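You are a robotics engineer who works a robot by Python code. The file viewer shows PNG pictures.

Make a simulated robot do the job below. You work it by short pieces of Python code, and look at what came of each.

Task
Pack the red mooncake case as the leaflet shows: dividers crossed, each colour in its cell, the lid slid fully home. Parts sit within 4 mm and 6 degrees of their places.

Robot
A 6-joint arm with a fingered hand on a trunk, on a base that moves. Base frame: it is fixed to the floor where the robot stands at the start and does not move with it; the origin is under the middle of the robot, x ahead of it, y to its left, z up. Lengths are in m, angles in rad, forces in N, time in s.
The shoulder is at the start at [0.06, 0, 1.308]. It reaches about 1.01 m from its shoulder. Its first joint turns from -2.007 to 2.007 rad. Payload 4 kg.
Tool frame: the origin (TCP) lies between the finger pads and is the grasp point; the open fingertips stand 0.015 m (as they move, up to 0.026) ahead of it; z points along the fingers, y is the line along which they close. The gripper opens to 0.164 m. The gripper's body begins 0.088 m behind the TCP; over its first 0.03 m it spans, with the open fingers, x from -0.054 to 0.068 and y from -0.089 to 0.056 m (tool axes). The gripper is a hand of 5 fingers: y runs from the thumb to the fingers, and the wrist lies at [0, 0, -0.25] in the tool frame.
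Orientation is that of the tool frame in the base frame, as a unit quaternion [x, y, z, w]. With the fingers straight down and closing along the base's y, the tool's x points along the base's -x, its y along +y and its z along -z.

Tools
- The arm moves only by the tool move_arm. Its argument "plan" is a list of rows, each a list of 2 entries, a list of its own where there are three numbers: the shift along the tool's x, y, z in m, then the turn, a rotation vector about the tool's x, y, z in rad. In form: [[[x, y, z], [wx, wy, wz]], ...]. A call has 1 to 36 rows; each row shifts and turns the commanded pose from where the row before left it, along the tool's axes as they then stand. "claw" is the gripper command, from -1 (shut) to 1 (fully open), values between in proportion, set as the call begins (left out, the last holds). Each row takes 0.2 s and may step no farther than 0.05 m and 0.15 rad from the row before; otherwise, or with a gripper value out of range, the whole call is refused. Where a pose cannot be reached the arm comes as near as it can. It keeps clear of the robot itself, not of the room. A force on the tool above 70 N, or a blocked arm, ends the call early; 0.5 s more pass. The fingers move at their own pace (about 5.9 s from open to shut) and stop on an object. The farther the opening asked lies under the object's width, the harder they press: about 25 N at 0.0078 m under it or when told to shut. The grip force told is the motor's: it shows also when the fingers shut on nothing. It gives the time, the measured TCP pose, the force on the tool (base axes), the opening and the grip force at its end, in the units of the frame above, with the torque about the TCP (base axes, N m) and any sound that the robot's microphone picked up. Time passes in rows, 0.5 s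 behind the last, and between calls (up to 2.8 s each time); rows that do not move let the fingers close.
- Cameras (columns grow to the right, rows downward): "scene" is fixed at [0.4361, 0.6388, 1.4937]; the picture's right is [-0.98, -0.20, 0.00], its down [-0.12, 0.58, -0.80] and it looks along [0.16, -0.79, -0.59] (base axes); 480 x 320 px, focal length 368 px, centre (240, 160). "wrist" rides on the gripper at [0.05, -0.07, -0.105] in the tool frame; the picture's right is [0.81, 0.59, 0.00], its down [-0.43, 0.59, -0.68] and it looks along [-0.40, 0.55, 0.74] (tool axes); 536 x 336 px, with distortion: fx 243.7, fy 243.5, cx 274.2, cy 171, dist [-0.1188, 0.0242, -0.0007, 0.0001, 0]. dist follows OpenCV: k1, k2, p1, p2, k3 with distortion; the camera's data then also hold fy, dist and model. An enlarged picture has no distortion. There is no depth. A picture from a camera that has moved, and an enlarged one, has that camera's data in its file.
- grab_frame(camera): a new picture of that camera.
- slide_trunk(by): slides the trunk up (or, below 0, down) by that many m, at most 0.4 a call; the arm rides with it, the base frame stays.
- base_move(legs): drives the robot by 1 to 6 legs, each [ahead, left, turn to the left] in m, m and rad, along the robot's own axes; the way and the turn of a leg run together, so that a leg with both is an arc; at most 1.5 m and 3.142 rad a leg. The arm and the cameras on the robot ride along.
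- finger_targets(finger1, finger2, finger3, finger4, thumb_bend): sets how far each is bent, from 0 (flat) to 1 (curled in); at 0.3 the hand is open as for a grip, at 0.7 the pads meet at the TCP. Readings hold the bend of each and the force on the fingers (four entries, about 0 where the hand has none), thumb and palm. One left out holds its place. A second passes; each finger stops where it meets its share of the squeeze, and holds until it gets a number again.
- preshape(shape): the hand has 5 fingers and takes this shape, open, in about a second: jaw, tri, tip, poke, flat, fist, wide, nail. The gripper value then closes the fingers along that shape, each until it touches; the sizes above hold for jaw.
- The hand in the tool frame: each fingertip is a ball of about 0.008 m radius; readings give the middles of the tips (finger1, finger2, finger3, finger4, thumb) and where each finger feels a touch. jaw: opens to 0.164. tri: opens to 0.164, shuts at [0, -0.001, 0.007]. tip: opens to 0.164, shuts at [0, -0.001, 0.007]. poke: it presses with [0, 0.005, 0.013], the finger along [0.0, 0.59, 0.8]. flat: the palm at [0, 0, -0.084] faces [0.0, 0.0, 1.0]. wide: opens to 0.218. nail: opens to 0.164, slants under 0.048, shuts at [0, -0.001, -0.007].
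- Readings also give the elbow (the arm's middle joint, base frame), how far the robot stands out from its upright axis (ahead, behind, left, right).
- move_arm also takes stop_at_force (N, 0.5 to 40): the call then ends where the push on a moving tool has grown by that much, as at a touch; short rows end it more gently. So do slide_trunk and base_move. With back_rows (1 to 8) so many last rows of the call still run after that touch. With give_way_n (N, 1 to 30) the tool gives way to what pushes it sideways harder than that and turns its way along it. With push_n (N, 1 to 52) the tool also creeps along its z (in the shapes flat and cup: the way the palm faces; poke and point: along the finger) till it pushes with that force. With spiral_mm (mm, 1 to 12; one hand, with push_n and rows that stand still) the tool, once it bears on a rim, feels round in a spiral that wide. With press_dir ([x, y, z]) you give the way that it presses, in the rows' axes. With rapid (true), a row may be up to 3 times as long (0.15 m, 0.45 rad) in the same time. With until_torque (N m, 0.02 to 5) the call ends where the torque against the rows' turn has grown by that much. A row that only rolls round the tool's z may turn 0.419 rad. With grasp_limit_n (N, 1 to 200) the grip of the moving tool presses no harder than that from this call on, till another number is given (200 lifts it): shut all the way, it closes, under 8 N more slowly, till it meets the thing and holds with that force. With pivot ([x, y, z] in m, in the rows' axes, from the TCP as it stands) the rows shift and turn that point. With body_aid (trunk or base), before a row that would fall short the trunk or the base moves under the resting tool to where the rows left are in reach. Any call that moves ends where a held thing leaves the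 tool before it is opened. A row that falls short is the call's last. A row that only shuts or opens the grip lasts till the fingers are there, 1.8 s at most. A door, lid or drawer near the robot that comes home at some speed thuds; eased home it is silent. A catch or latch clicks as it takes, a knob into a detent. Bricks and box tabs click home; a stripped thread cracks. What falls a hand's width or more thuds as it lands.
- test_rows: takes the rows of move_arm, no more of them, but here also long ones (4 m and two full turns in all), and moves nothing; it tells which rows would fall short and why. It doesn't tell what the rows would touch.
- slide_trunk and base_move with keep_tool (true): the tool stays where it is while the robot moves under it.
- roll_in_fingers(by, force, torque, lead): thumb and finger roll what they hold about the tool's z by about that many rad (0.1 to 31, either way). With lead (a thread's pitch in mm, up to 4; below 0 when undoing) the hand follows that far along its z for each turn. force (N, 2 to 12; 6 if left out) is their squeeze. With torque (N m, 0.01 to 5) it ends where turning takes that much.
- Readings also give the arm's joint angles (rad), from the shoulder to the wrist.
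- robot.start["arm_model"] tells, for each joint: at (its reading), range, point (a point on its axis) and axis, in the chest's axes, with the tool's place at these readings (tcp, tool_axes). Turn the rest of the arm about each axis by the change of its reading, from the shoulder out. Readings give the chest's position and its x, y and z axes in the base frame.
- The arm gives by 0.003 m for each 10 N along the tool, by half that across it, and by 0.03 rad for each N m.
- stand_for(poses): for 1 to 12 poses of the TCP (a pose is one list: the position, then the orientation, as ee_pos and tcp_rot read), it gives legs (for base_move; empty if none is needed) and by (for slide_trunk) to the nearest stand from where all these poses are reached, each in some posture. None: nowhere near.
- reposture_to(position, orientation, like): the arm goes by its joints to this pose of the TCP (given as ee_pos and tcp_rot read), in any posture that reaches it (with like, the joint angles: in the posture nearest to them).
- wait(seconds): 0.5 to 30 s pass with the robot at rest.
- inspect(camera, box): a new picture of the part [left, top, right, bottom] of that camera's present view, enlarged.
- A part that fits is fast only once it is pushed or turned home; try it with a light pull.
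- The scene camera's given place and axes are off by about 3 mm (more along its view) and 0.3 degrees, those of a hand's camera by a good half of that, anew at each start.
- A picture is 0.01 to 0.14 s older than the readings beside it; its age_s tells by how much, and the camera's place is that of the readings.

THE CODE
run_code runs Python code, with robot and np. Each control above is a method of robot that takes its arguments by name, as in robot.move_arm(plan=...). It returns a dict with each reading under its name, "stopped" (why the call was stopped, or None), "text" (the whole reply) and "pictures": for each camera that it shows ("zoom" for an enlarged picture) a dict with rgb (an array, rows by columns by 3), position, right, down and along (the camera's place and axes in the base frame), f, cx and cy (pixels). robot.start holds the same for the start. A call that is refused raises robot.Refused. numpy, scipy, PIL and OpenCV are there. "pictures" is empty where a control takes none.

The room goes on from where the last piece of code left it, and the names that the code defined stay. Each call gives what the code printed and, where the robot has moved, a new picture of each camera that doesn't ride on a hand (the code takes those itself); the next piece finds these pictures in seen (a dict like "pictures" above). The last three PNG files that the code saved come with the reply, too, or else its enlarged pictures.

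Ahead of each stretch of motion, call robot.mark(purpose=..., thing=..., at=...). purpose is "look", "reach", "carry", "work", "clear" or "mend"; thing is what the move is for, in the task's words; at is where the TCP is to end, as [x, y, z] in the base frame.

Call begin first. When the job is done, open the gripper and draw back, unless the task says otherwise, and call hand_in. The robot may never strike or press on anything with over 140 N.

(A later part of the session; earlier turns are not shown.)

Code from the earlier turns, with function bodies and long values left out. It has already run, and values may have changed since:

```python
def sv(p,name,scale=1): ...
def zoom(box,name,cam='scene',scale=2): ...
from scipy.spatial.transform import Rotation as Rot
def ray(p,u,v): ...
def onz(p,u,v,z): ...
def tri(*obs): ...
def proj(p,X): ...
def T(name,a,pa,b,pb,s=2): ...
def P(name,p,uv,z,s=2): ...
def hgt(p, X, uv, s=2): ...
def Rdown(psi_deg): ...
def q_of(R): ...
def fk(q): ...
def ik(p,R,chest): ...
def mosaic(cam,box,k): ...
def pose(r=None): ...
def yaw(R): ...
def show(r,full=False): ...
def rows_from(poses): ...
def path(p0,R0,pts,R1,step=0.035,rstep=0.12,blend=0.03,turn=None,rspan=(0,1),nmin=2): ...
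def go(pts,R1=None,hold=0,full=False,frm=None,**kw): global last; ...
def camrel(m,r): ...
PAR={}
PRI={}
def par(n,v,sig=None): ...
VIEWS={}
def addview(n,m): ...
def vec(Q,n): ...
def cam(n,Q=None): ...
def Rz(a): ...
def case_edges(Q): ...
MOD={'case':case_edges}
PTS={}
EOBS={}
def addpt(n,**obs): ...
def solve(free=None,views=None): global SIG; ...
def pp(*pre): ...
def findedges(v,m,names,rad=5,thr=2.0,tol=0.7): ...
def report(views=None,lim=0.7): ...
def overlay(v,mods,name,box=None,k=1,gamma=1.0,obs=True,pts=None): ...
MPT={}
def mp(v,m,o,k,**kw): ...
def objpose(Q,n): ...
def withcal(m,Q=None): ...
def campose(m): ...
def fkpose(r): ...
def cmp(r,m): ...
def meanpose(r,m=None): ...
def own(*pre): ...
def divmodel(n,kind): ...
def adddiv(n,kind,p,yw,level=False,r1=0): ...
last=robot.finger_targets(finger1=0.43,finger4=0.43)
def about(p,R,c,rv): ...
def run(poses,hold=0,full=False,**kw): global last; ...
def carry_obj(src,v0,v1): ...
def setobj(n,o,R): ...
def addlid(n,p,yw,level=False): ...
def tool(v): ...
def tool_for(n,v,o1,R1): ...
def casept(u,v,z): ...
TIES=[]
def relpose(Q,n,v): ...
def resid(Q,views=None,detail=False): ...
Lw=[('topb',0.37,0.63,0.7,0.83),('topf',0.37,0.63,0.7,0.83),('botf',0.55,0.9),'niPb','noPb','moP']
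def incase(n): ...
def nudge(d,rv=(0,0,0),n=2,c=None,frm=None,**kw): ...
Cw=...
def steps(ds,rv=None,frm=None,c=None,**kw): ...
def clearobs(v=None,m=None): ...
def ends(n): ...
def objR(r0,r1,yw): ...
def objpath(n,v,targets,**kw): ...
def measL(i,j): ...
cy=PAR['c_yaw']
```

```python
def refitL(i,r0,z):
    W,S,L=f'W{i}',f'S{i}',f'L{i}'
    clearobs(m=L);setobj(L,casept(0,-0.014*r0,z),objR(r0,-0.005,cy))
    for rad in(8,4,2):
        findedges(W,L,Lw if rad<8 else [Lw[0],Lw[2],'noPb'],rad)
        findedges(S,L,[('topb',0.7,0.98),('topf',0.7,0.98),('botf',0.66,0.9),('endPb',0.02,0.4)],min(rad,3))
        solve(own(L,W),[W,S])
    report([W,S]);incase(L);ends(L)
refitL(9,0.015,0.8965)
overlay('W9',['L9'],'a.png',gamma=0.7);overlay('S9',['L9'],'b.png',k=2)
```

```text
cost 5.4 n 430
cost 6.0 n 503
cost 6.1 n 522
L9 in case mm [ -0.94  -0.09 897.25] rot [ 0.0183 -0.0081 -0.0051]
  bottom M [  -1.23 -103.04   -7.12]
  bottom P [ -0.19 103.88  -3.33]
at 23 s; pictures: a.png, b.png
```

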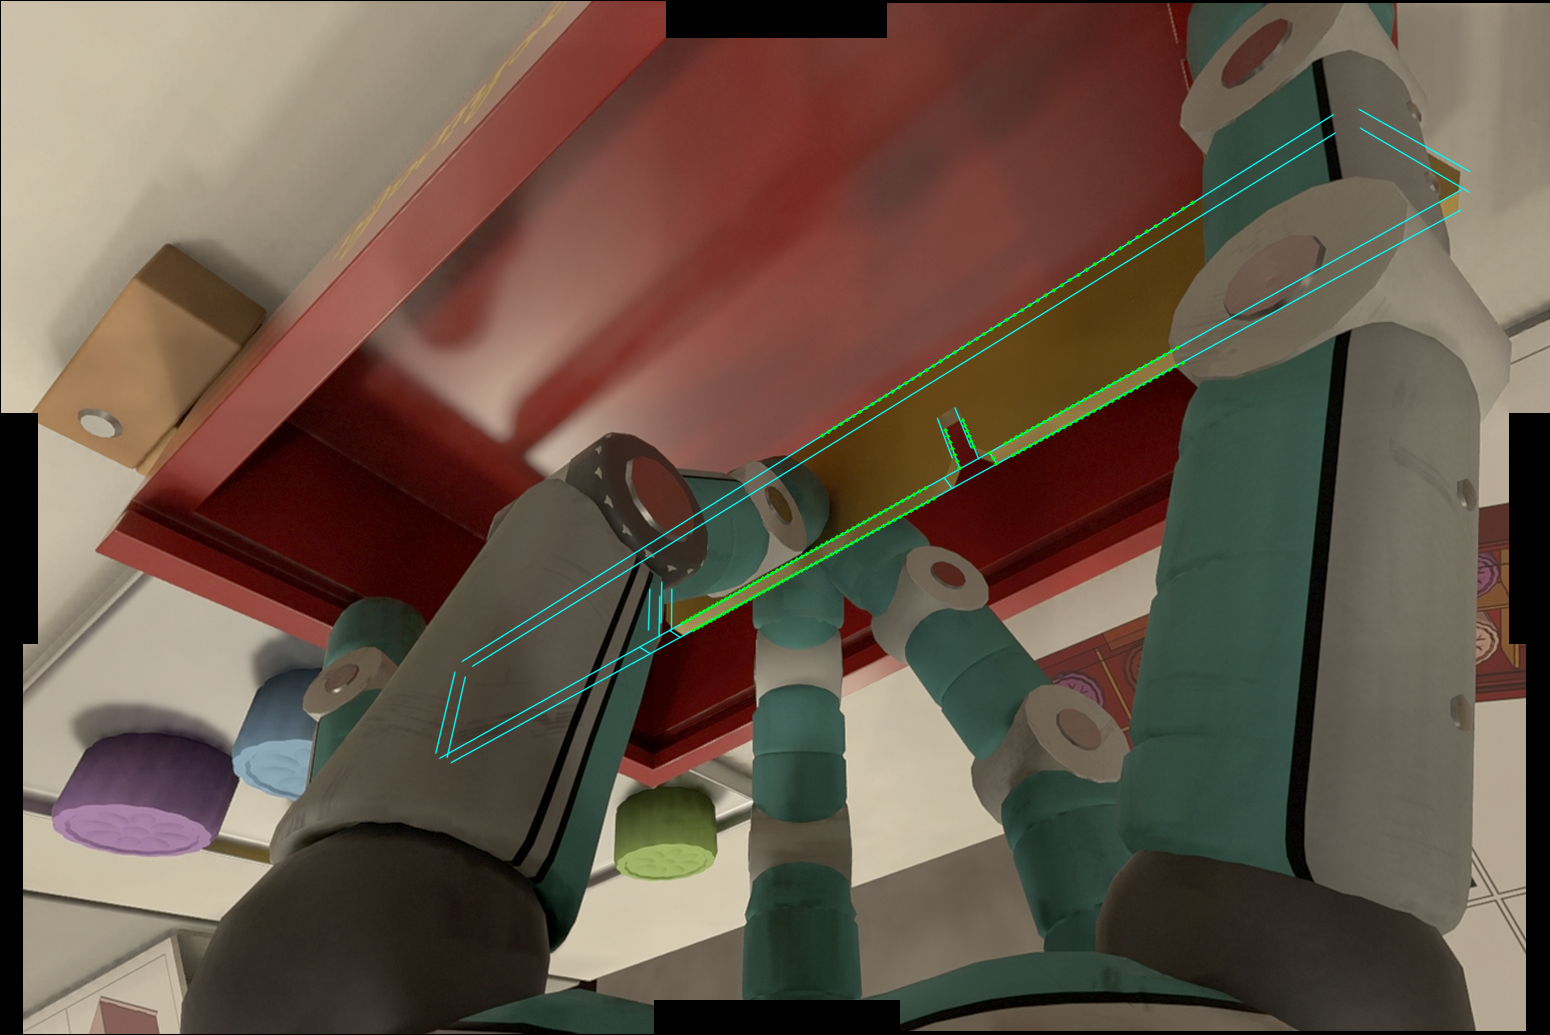

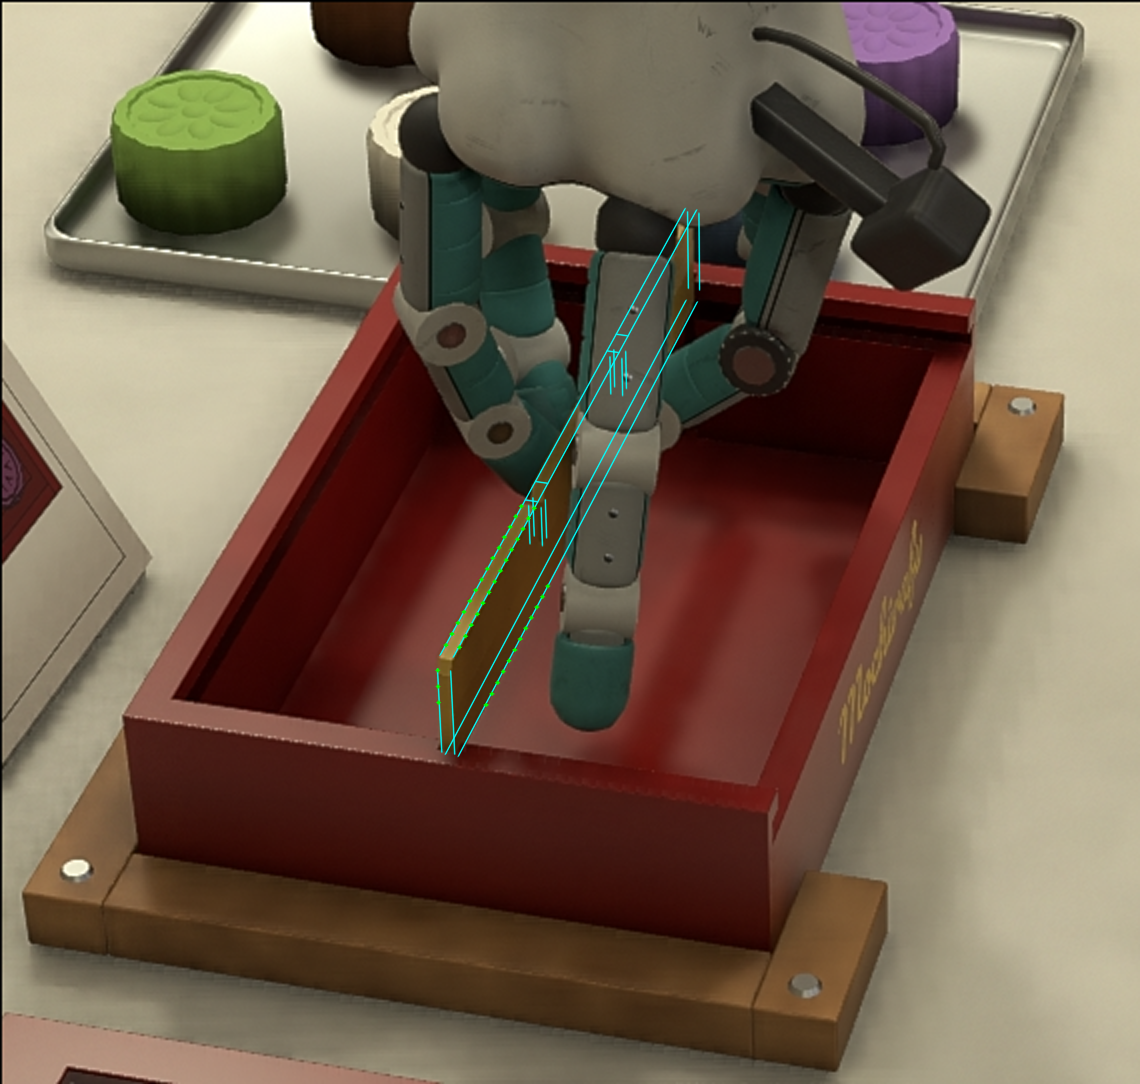

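```python
robot.mark(purpose='carry',thing='long divider',at=[0.686,-0.221,0.852])
objpath('L9','W9',[(casept(-0.0009,-0.0001,z),objR(r0,-0.008,cy-0.0051)) for z,r0 in((0.8955,0.01),(0.892,0.002),(0.888,0),(0.884,0),(0.880,0))],stop_at_force=3)
def measL(i,r0,z):
    W,S,L=f'W{i}',f'S{i}',f'L{i}'
    addview(W,mosaic('wrist',[30,0,490,300],3));addview(S,mosaic('scene',[165,105,260,195],6))
    adddiv(L,'L',casept(0,0,z),0)
    for rad in(8,3,2):
        findedges(W,'case',Cw,rad);solve(own(W),[W])
    setobj(L,*carry_obj('L6','W6',W));print('if rigid:');incase(L);ends(L)
    overlay(W,[L,'case'],'a.png',gamma=0.7);overlay(S,[L],'b.png',k=2)
measL(10,0,0.88)
```

```text
t 24.9 p [ 0.6849 -0.2203  0.8784] psi -1.63 zax [ 0.1592 -0.0037 -0.9872] F [1.0, -0.2, -0.4] T [0.0, -0.04, 0.01] gap 0.0778 ff 32.8 stopped None
  extra {'touch': [None, [0.0033, 0.0047, 0.0064], [-0.0041, 0.0043, 0.0067], None, [-0.0004, -0.0009, 0.007]], "joints allow a turn about the tool's z of": [3.316, -2.618]}
  none: W10 case side_oM
  none: W10 case side_iM
cost 5.9 n 148
cost 7.3 n 241
cost 7.0 n 241
if rigid:
L10 in case mm [ -0.53  -0.3  878.99] rot [ 0.0045 -0.0022  0.0012]
  bottom M [  -0.35 -103.65  -23.96]
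  bottom P [ -0.59 103.3  -23.03]
at 25 s; pictures: scene, a.png, b.png
```

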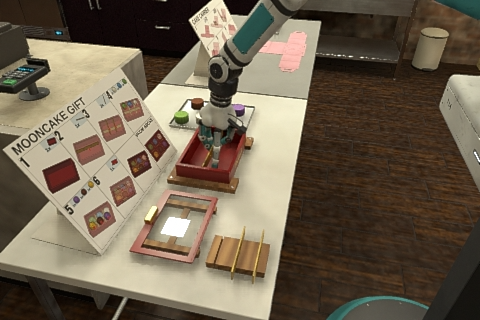

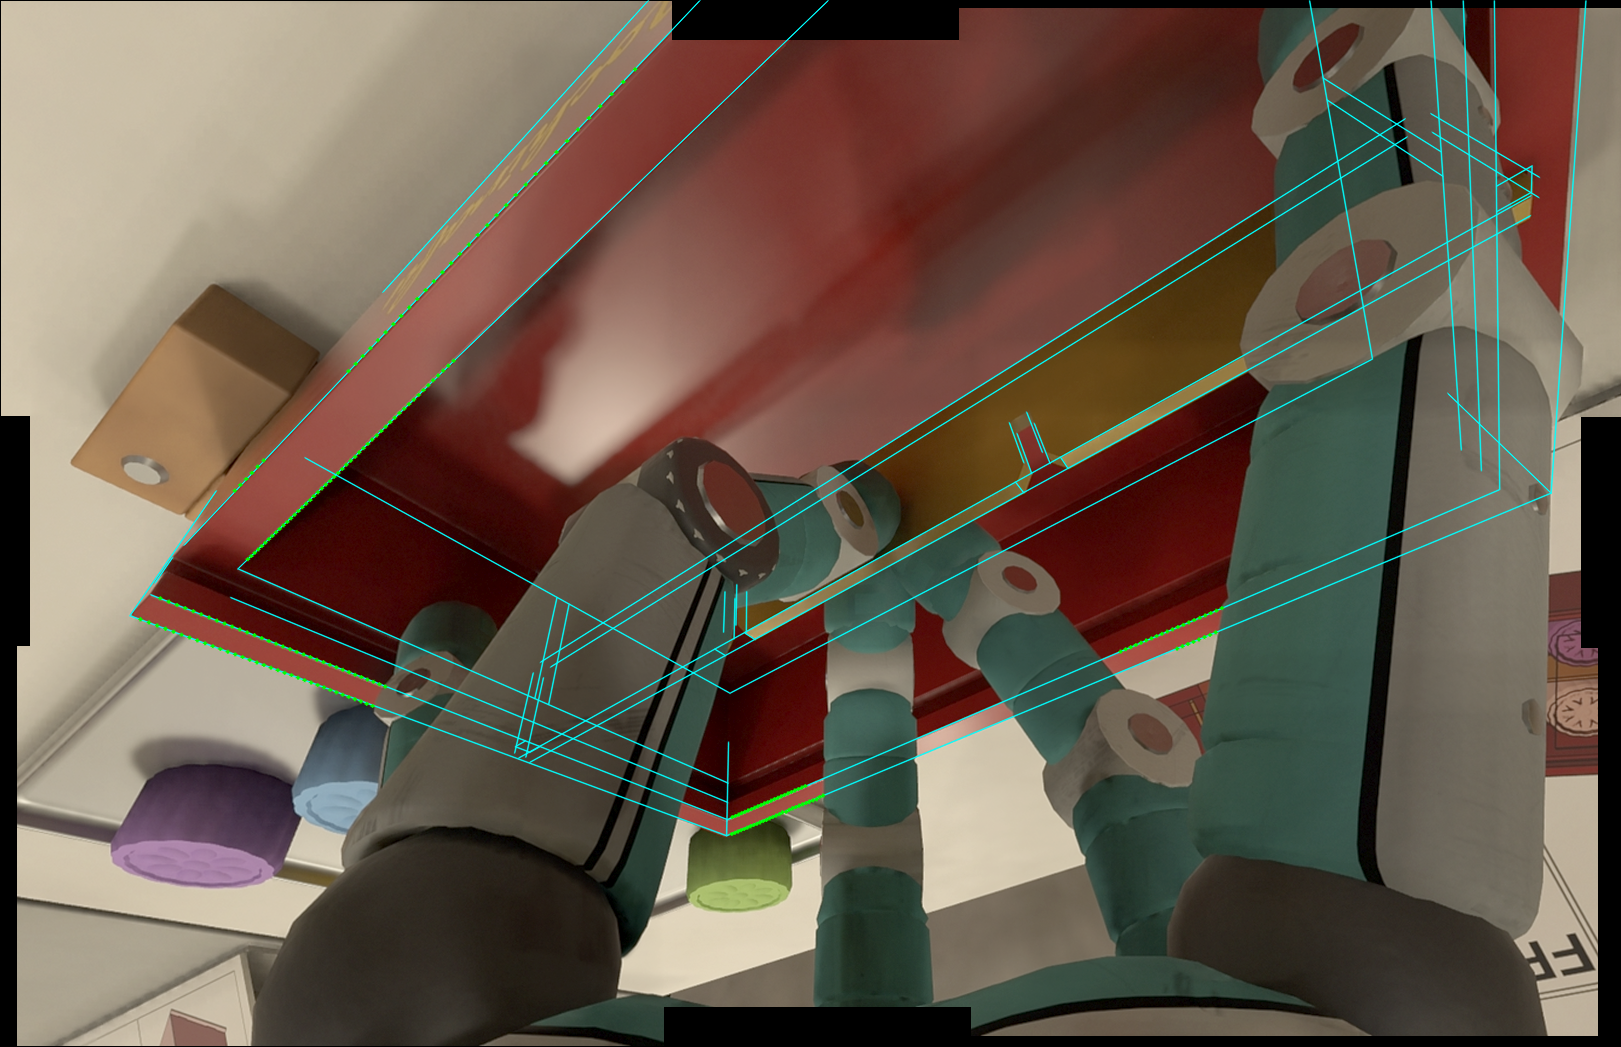

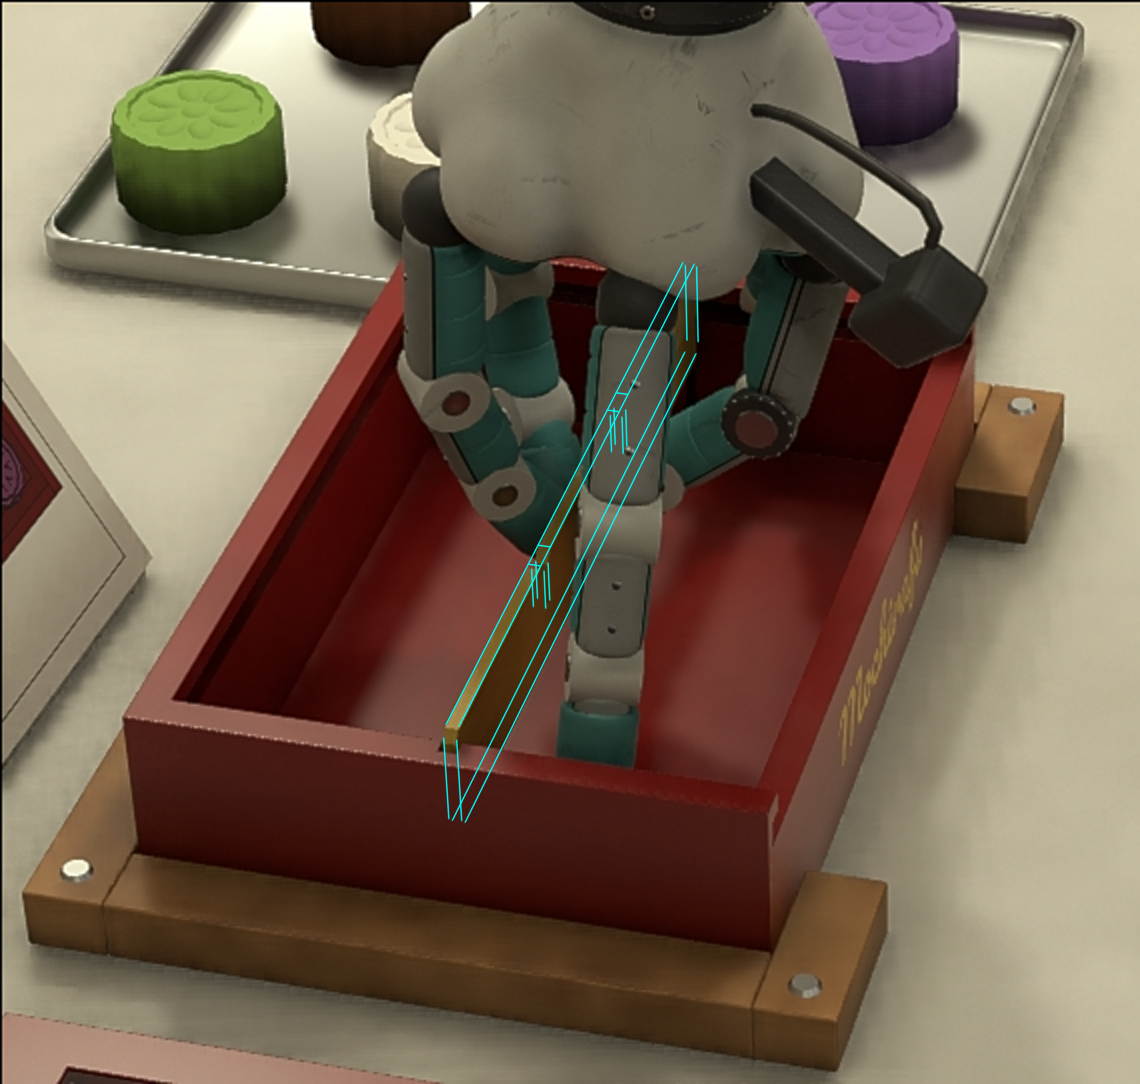

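```python
EOBS[('W10','case','floorM')]=np.array([[335.,431],[420,476],[515,527]])
solve(lambda k:k=='c_zfl',['W10']);pp('c_zfl')
dz=0.879-0.0278-PAR['c_zfl'];print(dz)
steps([[0.0002,0.0002,-dz*t] for t in(0.15,0.33,0.51,0.69,0.85,0.95,1.0)],stop_at_force=3,hold=2,frm=tool('W10'),full=True)
measL(11,0,0.853)
```

```text
cost 30.2 n 239
c_zfl=0.8156(0.2)
0.03564260663053387
t 26.8 p [ 0.6877 -0.2196  0.8517] psi -1.63 zax [ 0.1592 -0.0037 -0.9872] F [-0.1, -0.5, 1.5] T [-0.01, 0.01, 0.02] gap 0.0778 ff 33.0 stopped stopped in row 6: the force on the tool changed by as much as was asked; the commanded pose now lies on the row's line, as far along as the tool got
  bend [0.27, 0.69, 0.69, 0.27, 0.72] forces [0.1, 20.0, 20.2, 0.0, 26.3, 0.0] 
  tips [[0.0891, -0.029, 0.0066], [0.0061, 0.0072, 0.0072], [-0.0054, 0.0071, 0.0074], [-0.0891, -0.03, 0.0058], [-0.0005, -0.0048, 0.0049]] 
  q [0.358, 1.213, 0.0, 1.264, 0.106, 0.513, -0.419]
  extra {'touch': [None, [0.0036, 0.003, 0.007], [-0.0026, 0.0047, 0.0072], None, [0.0004, -0.0015, 0.0063]], "joints allow a turn about the tool's z of": [3.316, -2.618], 'stopped in row 6': "the force on the tool changed by as much as was asked; the commanded pose now lies on the row's line, as far along as the tool got"}
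cost 11.0 n 230
cost 8.8 n 222
cost 7.4 n 249
if rigid:
L11 in case mm [  0.42   0.24 852.82] rot [ 0.006  -0.0003  0.0015]
  bottom M [   0.58 -103.06  -50.28]
  bottom P [  0.27 103.88 -49.04]
at 27 s; pictures: scene, a.png, b.png
```

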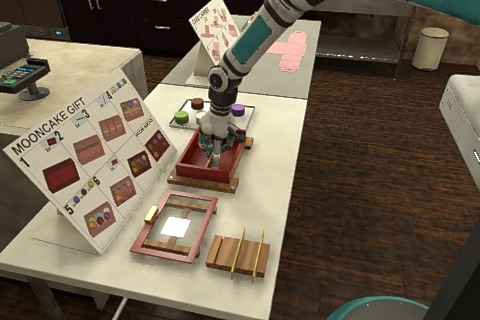

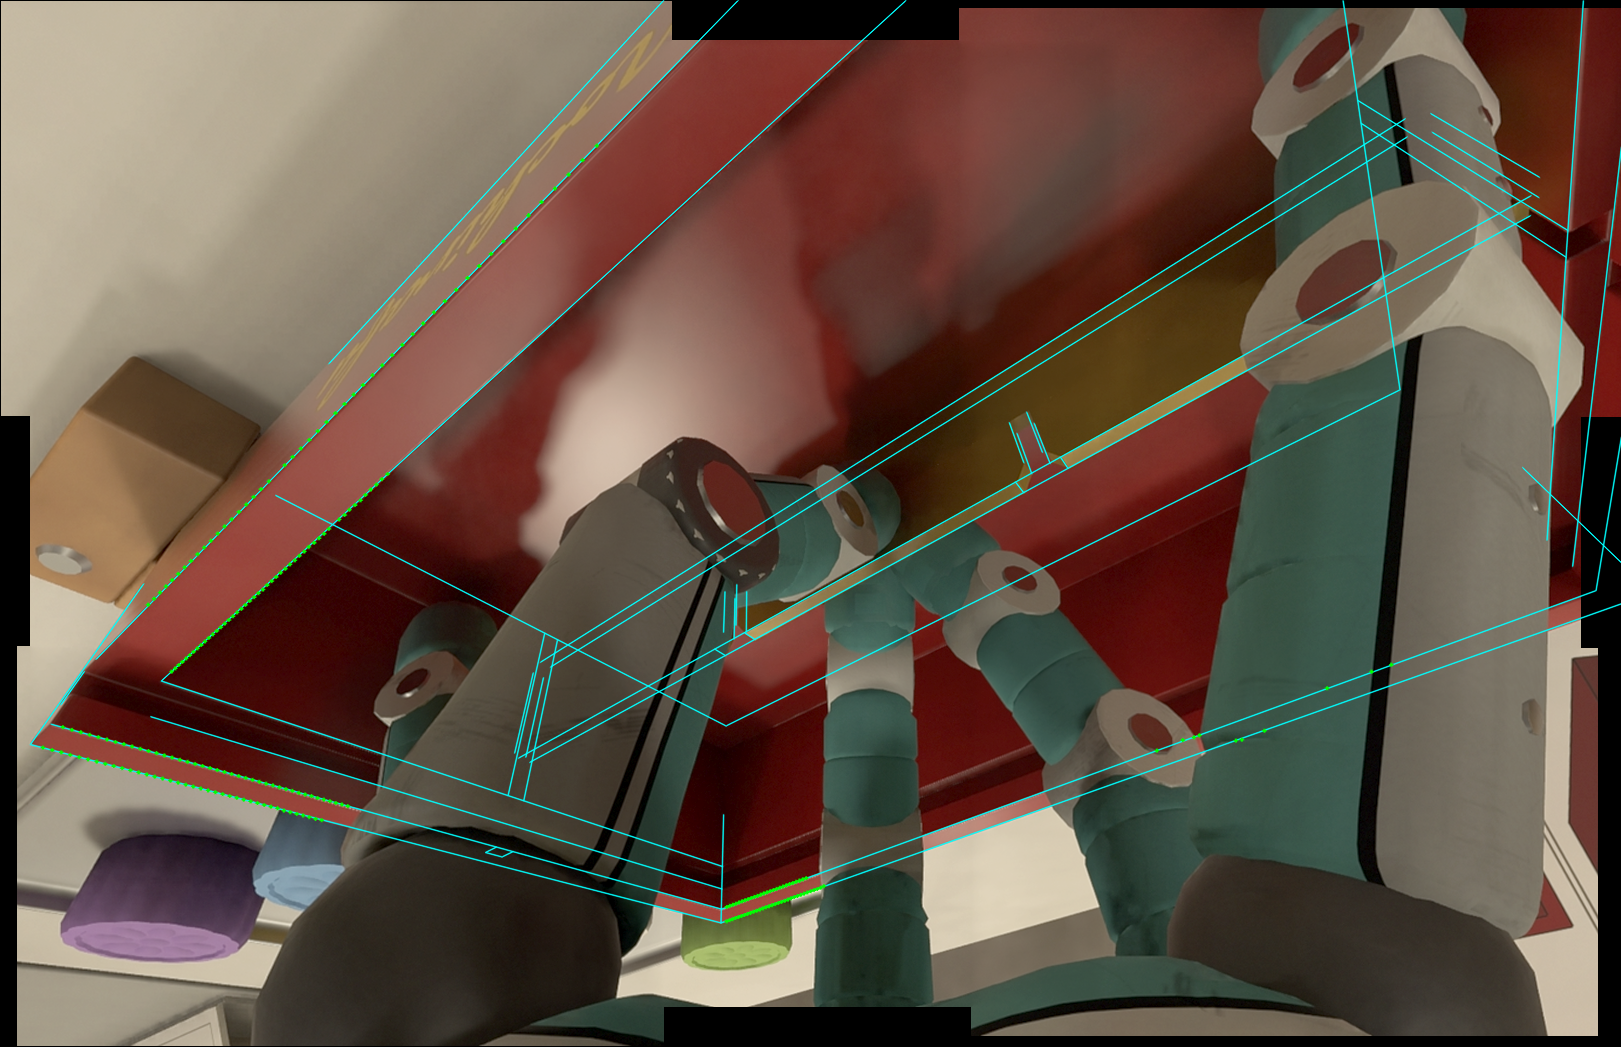

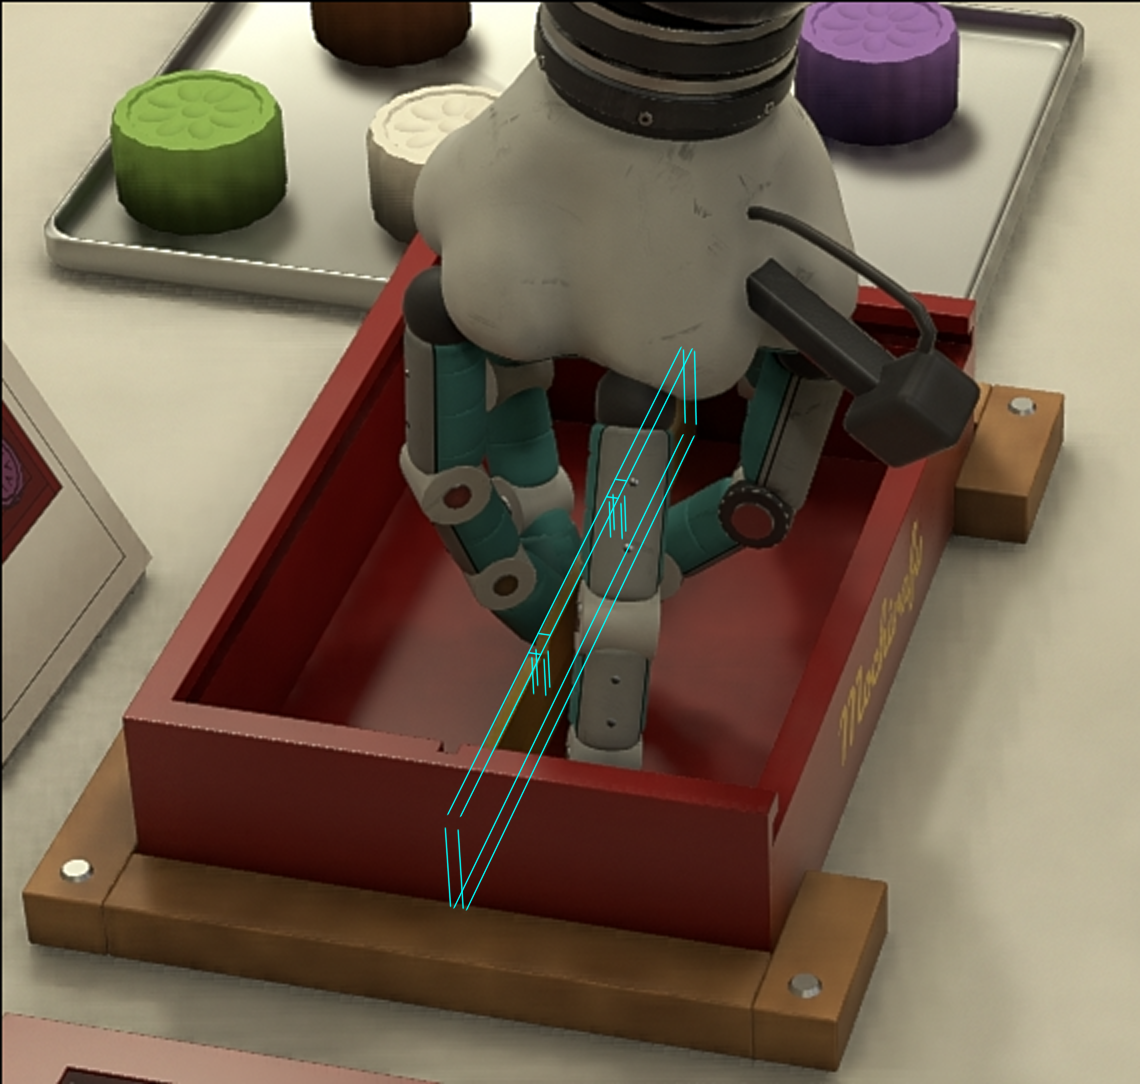

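```python
EOBS.pop(('W10','case','floorM'));PAR['c_zfl']=PAR['c_zt']-0.0497;PRI['c_zfl']=(PAR['c_zfl'],0.002)
def dropview(*vs):
    for v in vs:
        clearobs(v=v);VIEWS.pop(v,None)
        for k in [k for k in PAR if k.startswith(v+'_')]: PAR.pop(k);PRI.pop(k,None)
        for o in PTS.values(): o.pop(v,None)
        TIES[:]=[t for t in TIES if v not in t]
def dropobj(*ms):
    for m in ms:
        clearobs(m=m);MOD.pop(m,None)
        for k in [k for k in PAR if k.startswith(m+'_')]: PAR.pop(k);PRI.pop(k,None)
        TIES[:]=[t for t in TIES if m not in t]
C10=cam('W10')
dropview('W7','S7','W8','S8','W9','S9','W11','S11','S10');dropobj('L7','L8','L9','L10','L11')
robot.mark(purpose='clear',thing='long divider',at=[0.687,-0.22,0.92])
last=robot.finger_targets(finger2=0.63,finger3=0.63,thumb_bend=0.63);show(last,True)
w=robot.grab_frame(camera='wrist')['pictures']['wrist']; sv(w,'a.png',2)
addview('S12',mosaic('scene',[200,220,280,292],6))
for n,o in(('A1','A0'),('B1','B0')): adddiv(n,'S',vec(PAR,o+'_p')+[-0.002,0,0],PAR[o+'_r2'],True)
for rad in(4,2):
    for m in('A1','B1'): findedges('S12',m,['topb','endPb'],rad)
    solve(own('A1','B1'),['S12'])
pp('A1');pp('B1')
overlay('W5',['A1','B1'],'b.png');overlay('S12',['A1','B1'],'c.png',k=2)
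```

```text
t 28.1 p [ 0.6877 -0.2198  0.8514] psi -1.63 zax [ 0.1592 -0.0037 -0.9872] F [-0.1, -0.5, 0.4] T [0.02, 0.0, 0.01] gap 0.0614 ff 0.1 stopped None
  bend [0.35, 0.63, 0.63, 0.36, 0.63] forces [0.0, 0.1, 0.0, 0.0, 0.1, 0.0] 
  tips [[0.0762, -0.0245, 0.0086], [0.0132, 0.0169, 0.0076], [-0.0136, 0.0179, 0.0071], [-0.074, -0.0245, 0.0081], [-0.0004, -0.0236, 0.0056]] 
  q [0.358, 1.213, 0.0, 1.264, 0.106, 0.513, -0.419]
  extra {'mean force': [-0.11, 0.09, 0.17]}
cost 0.3 n 126
cost 0.3 n 126
A1_p0=0.4968(1.6)  A1_p1=0.1209(11.6)  A1_p2=0.8548(16.3)  A1_r0=-0.0000(0.1)  A1_r1=0.0038(12.4)  A1_r2=-0.0148(2.9)
B1_p0=0.5418(2.7)  B1_p1=0.1204(11.5)  B1_p2=0.8547(16.1)  B1_r0=-0.0000(0.1)  B1_r1=0.0054(12.7)  B1_r2=-0.0154(3.0)
at 28 s; pictures: scene, a.png, b.png, c.png
```

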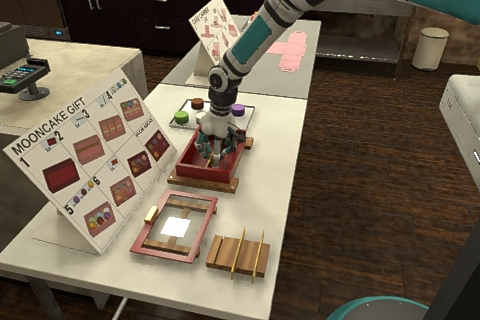

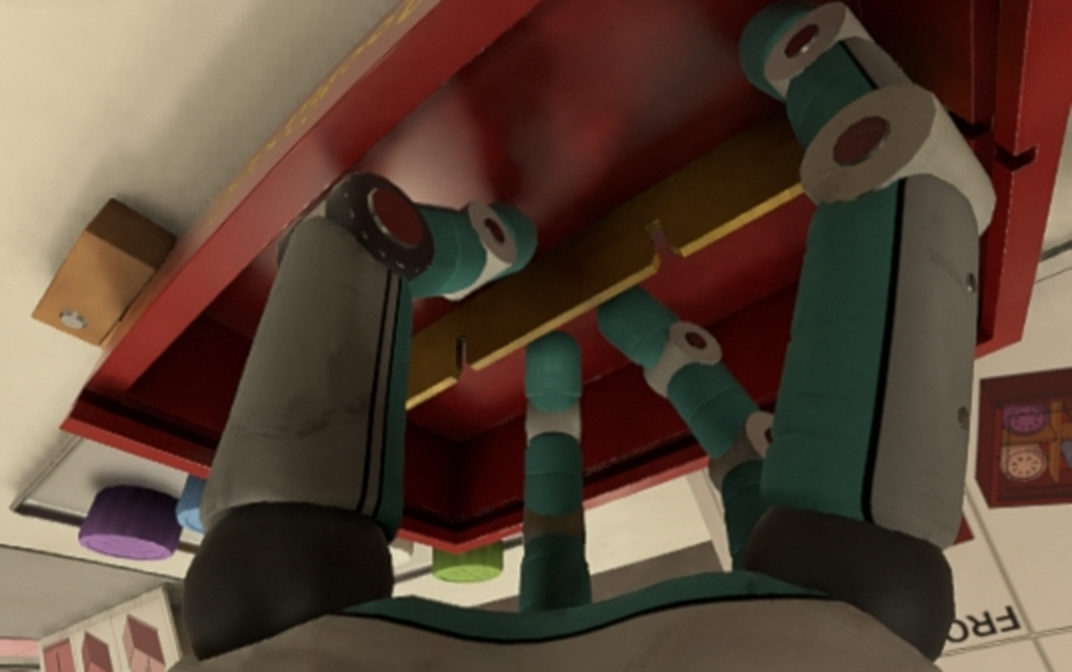

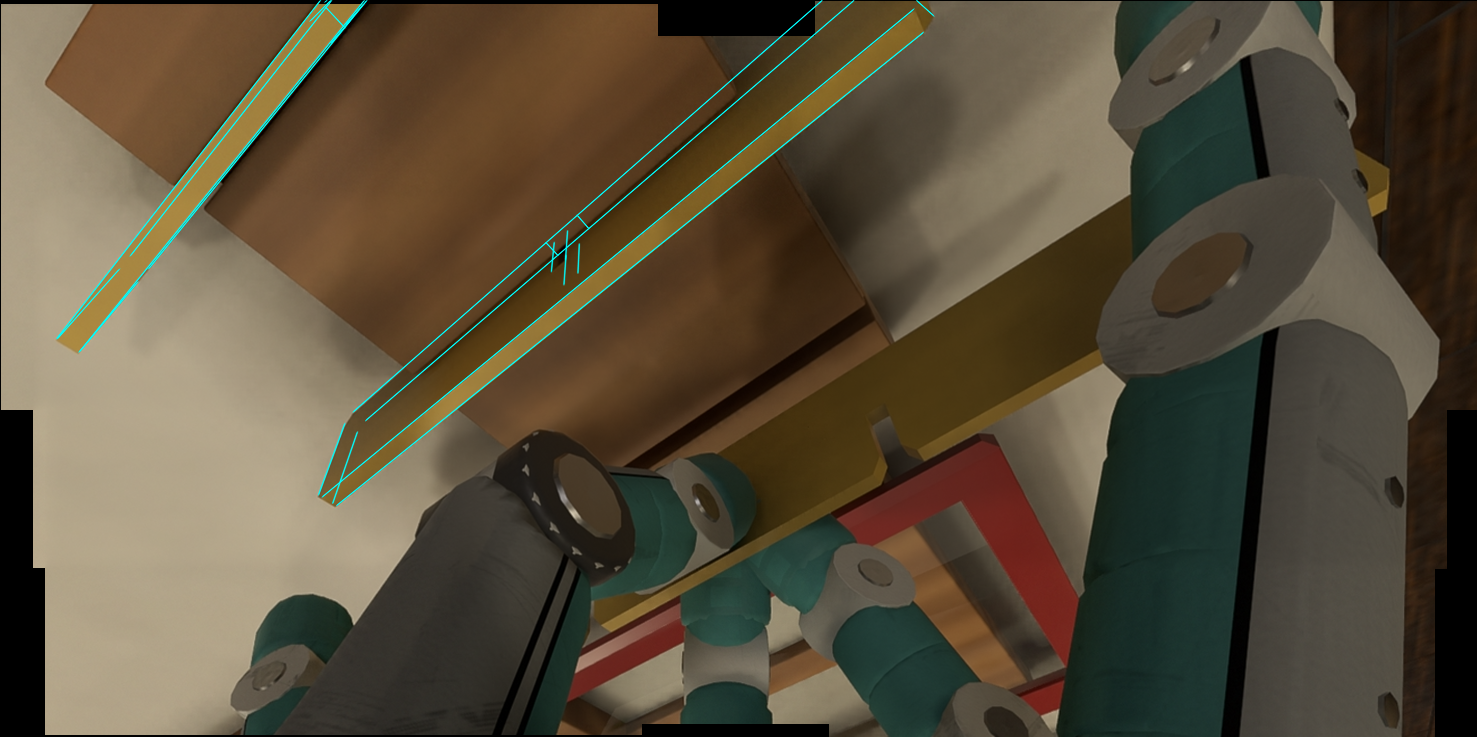

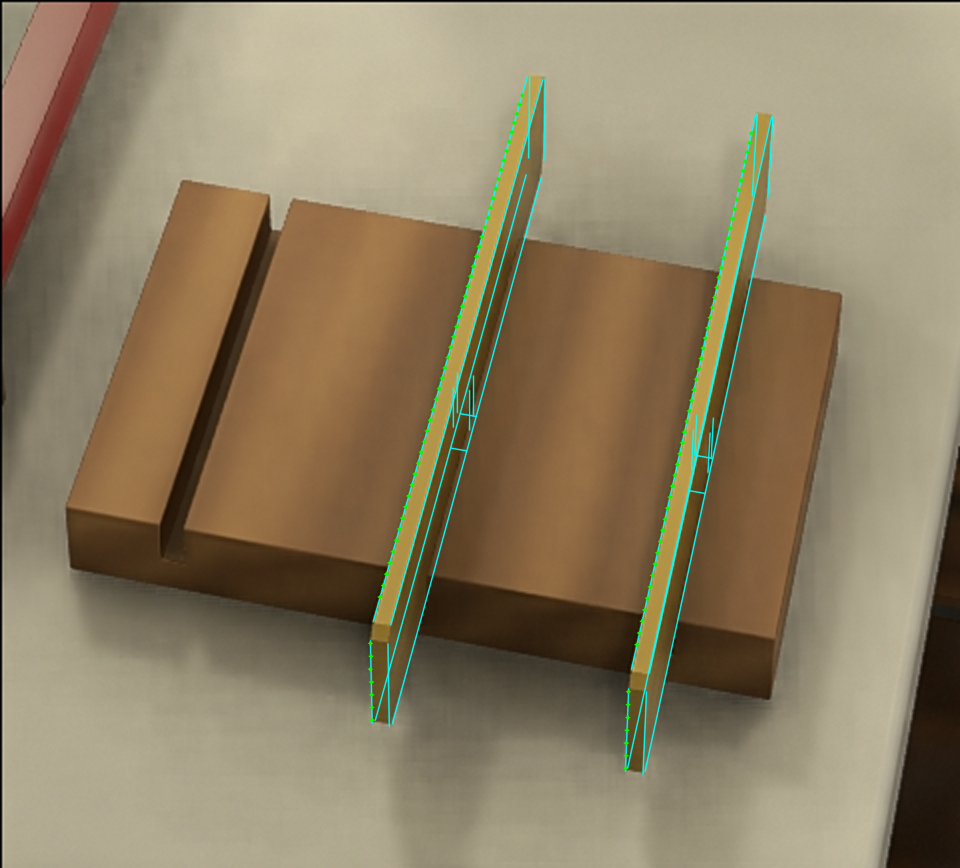

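```python
for m in('A1','B1'):
    findedges('W5',m,[('topb',0.02,0.45 if m=='A1' else 0.95),('topf',0.02,0.45 if m=='A1' else 0.95)]+(['endMf'] if m=='B1' else []),2.5)
    PRI[m+'_p2']=(PAR['B0_p2'],0.0002)
mp('W5','A1',(0,0),1,topf0=(57,341),topb0=(78,353))
solve(own('A1','B1'),['S12','W5']);pp('A1');pp('B1')
print(tool('W3')[0]-vec(PAR,'L0_p'))
o,Ro=objpose(PAR,'B1');g=o+Rz(PAR['B1_r2'])@[0.0002,-0.030,0.0008]
robot.mark(purpose='reach',thing='first short divider',at=list(map(float,g)))
p,R=meanpose(last)
go([[p[0],p[1],0.93],[g[0],g[1],0.915],g],Rdown(np.degrees(PAR['B1_r2'])),frm=(p,R),step=0.025,blend=0.03,rspan=(0.08,0.85),hold=1,full=True)
addview('W13',mosaic('wrist',[70,0,440,215],3));cmp(last,VIEWS['W13'])
overlay('W13',['A1','B1','D0'],'a.png')
```

```text
cost 10.3 n 638
A1_p0=0.4969(0.0)  A1_p1=0.1206(0.2)  A1_p2=0.8549(0.2)  A1_r0=-0.0000(0.1)  A1_r1=-0.0017(7.7)  A1_r2=-0.0137(0.9)
B1_p0=0.5419(0.1)  B1_p1=0.1203(0.4)  B1_p2=0.8549(0.2)  B1_r0=0.0000(0.1)  B1_r1=0.0026(6.8)  B1_r2=-0.0152(0.7)
[-0.0001  0.001   0.001 ]
t 32.9 p [0.5431 0.0918 0.8542] psi -0.97 zax [-0.0014 -0.0014 -1.    ] F [0.2, -0.3, -0.5] T [-0.02, -0.01, -0.02] gap 0.0453 ff 0.0 stopped None
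  bend [0.43, 0.63, 0.63, 0.43, 0.63] forces [0.0, 0.0, 0.0, 0.0, 0.0, 0.0] 
  tips [[0.06, -0.0188, 0.0071], [0.0132, 0.0169, 0.0076], [-0.0136, 0.0179, 0.0071], [-0.0596, -0.0193, 0.0067], [-0.0006, -0.0225, 0.0061]] 
  q [-0.187, 0.976, 0.0, 1.817, -0.003, 0.346, 0.206]
  extra {"joints allow a turn about the tool's z of": [2.793, -3.142]}
    read [0.5431 0.0918 0.8542] psi -0.97 [-0.0014 -0.0014 -1.    ]
    cam [0.5426 0.0927 0.8544] psi -0.99 [ 0.0023  0.     -1.    ]
    fk [0.5418 0.0921 0.8552] psi -0.92 [ 0.0015 -0.0024 -1.    ]
at 33 s; pictures: scene, a.png
```

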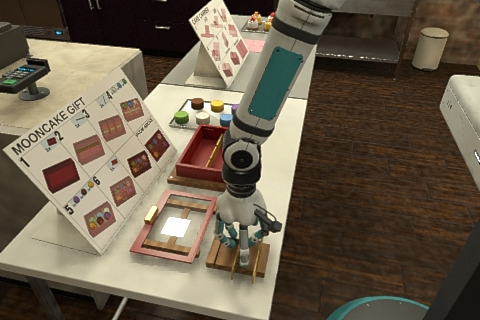

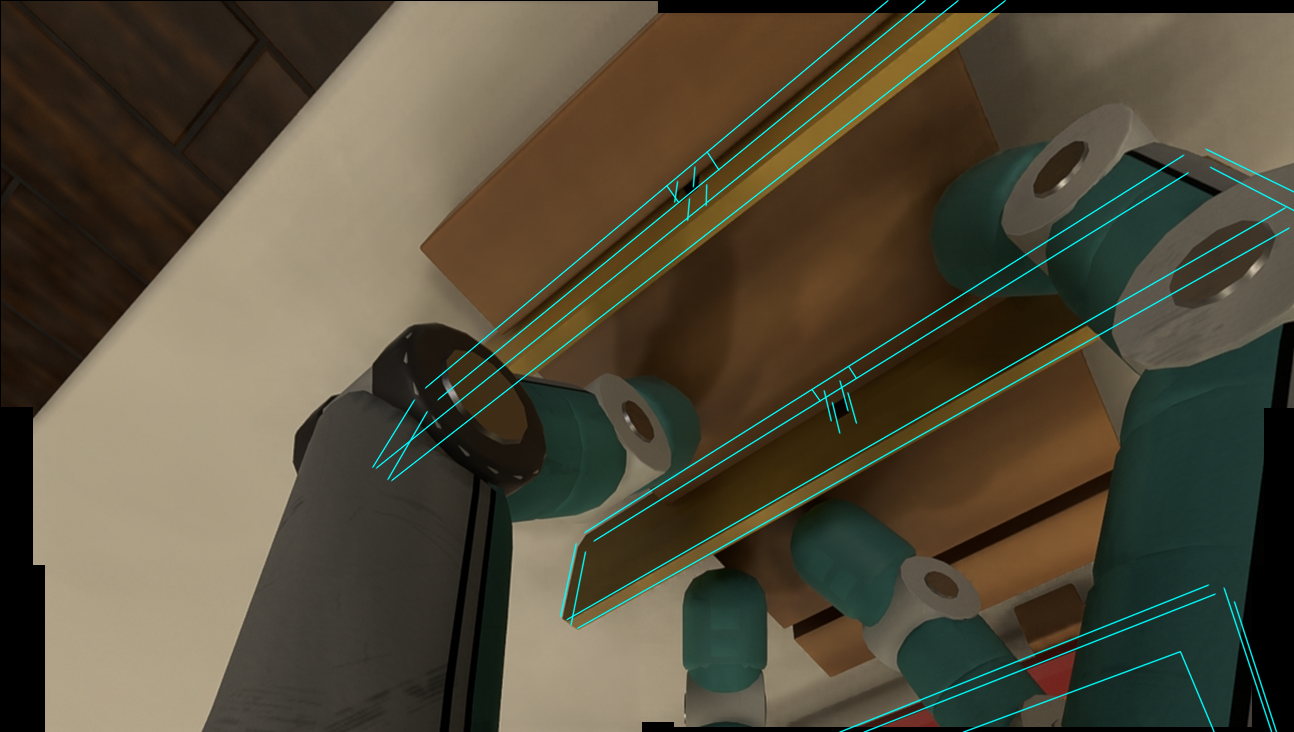

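```python
last=robot.finger_targets(finger1=0.36,finger4=0.36,finger2=0.73,finger3=0.73,thumb_bend=0.72);show(last,True)
addview('W14',mosaic('wrist',[70,0,490,215],3));cmp(last,VIEWS['W14'])
addview('S14',mosaic('scene',[200,220,280,292],6))
overlay('W14',['A1','B1','D0'],'a.png');overlay('S14',['A1','B1'],'b.png',k=2)
```

```text
t 34.1 p [0.5433 0.0918 0.8547] psi -0.97 zax [ 0.0014 -0.0014 -1.    ] F [0.1, -0.2, 0.6] T [-0.01, 0.01, 0.0] gap 0.0604 ff 11.2 stopped None
  bend [0.36, 0.69, 0.69, 0.36, 0.7] forces [0.0, 7.6, 6.2, 0.1, 8.8, 0.1] 
  tips [[0.0744, -0.0242, 0.0059], [0.0061, 0.007, 0.007], [-0.0064, 0.007, 0.0069], [-0.0749, -0.0238, 0.007], [0.0006, -0.0071, 0.006]] 
  q [-0.187, 0.974, 0.0, 1.817, -0.003, 0.347, 0.206]
  extra {'mean force': [0.05, -0.01, 0.14], 'touch': [None, [0.0041, 0.0031, 0.0075], [-0.0042, 0.004, 0.0076], None, [-0.0005, -0.0014, 0.0075]]}
    read [0.5433 0.0918 0.8547] psi -0.97 [ 0.0014 -0.0014 -1.    ]
    cam [0.5428 0.0927 0.8549] psi -1.00 [ 0.0027  0.0002 -1.    ]
    fk [0.5423 0.0922 0.8562] psi -0.92 [ 0.0025 -0.0022 -1.    ]
at 34 s; pictures: scene, a.png, b.png
```

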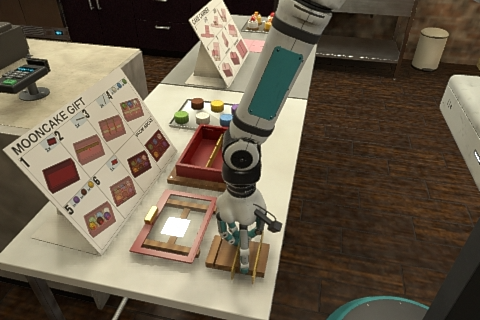

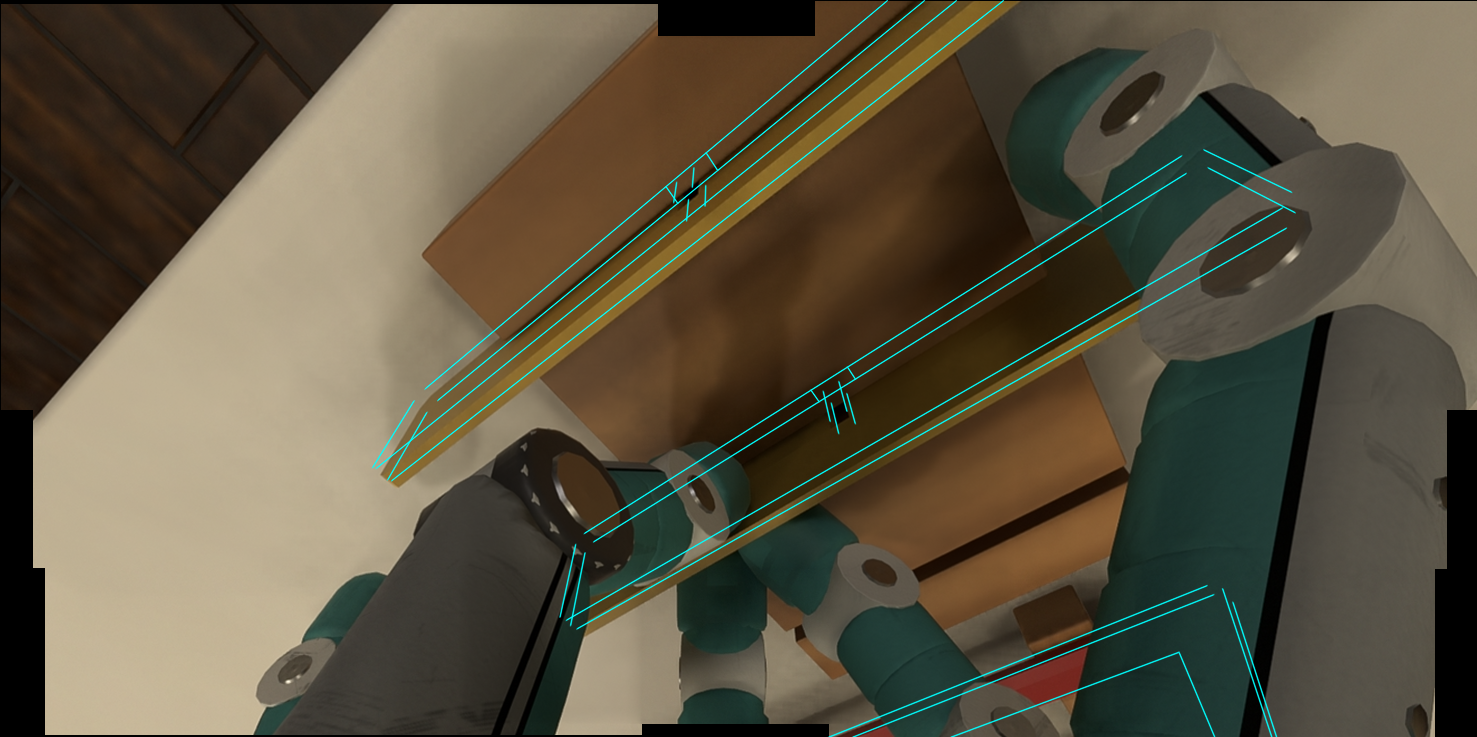

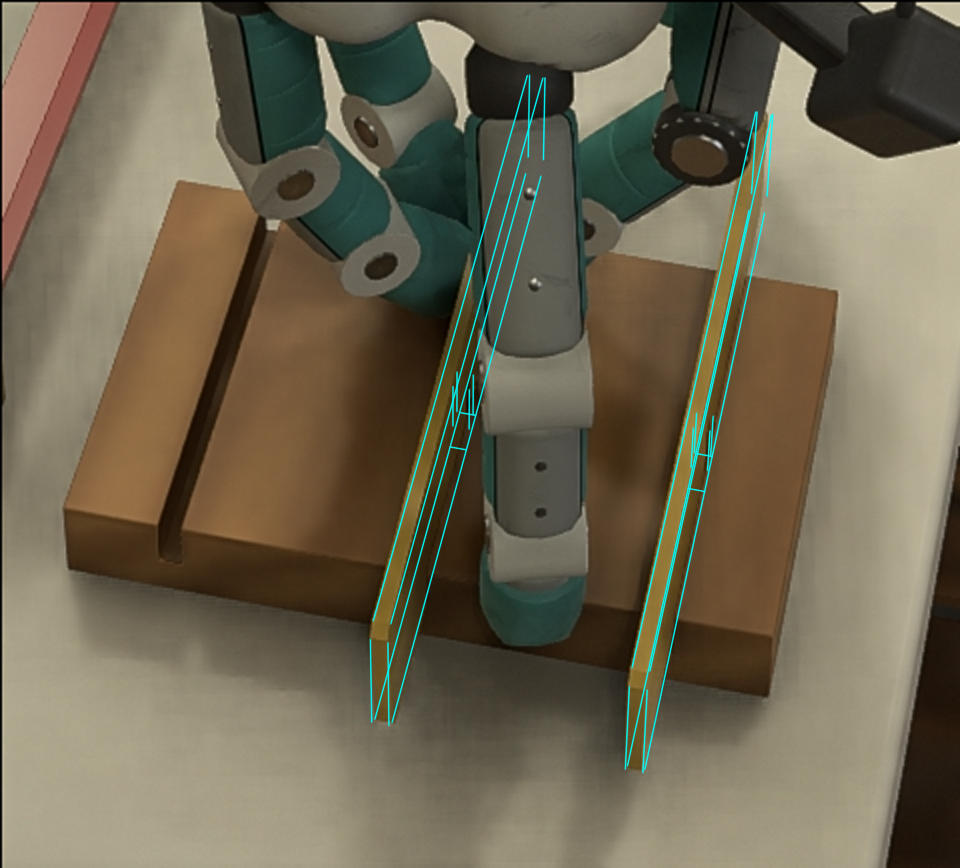

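```python
dropview('W13','W14','S14')
robot.mark(purpose='carry',thing='first short divider',at=[0.660,-0.255,0.853])
steps([[0,0,z] for z in(0.002,0.007,0.014,0.022,0.028)],full=True)
addview('W15',mosaic('wrist',[70,0,490,260],3));cmp(last,VIEWS['W15'])
addview('S15',mosaic('scene',[200,210,280,292],6))
p,R=campose(VIEWS['W15'])
adddiv('B15','S',p+[0.0008,0.028,0.001],-0.01)
overlay('W15',['B15','D0'],'a.png');overlay('S15',['B15'],'b.png',k=2)
```

```text
t 35.4 p [0.542  0.0923 0.8821] psi -0.97 zax [ 0.0014 -0.0014 -1.    ] F [0.1, -0.1, 0.3] T [-0.02, -0.03, -0.02] gap 0.0609 ff 13.3 stopped None
  bend [0.36, 0.69, 0.69, 0.36, 0.7] forces [0.1, 8.6, 7.4, 0.0, 10.4, 0.0] 
  tips [[0.0744, -0.0242, 0.0059], [0.0063, 0.0083, 0.0069], [-0.0061, 0.0082, 0.0068], [-0.0749, -0.0238, 0.007], [0.0005, -0.0057, 0.0059]] 
  q [-0.187, 0.906, 0.0, 1.855, -0.003, 0.377, 0.206]
  extra {'touch': [None, [0.0046, 0.0042, 0.0076], [-0.0044, 0.0038, 0.0065], None, [-0.0004, -0.0013, 0.007]], "joints allow a turn about the tool's z of": [2.793, -3.142]}
    read [0.542  0.0923 0.8821] psi -0.97 [ 0.0014 -0.0014 -1.    ]
    cam [0.5414 0.0922 0.882 ] psi -0.99 [ 0.0032  0.0009 -1.    ]
    fk [0.5413 0.092  0.8826] psi -0.92 [ 0.0026 -0.0023 -1.    ]
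at 35 s; pictures: scene, a.png, b.png
```

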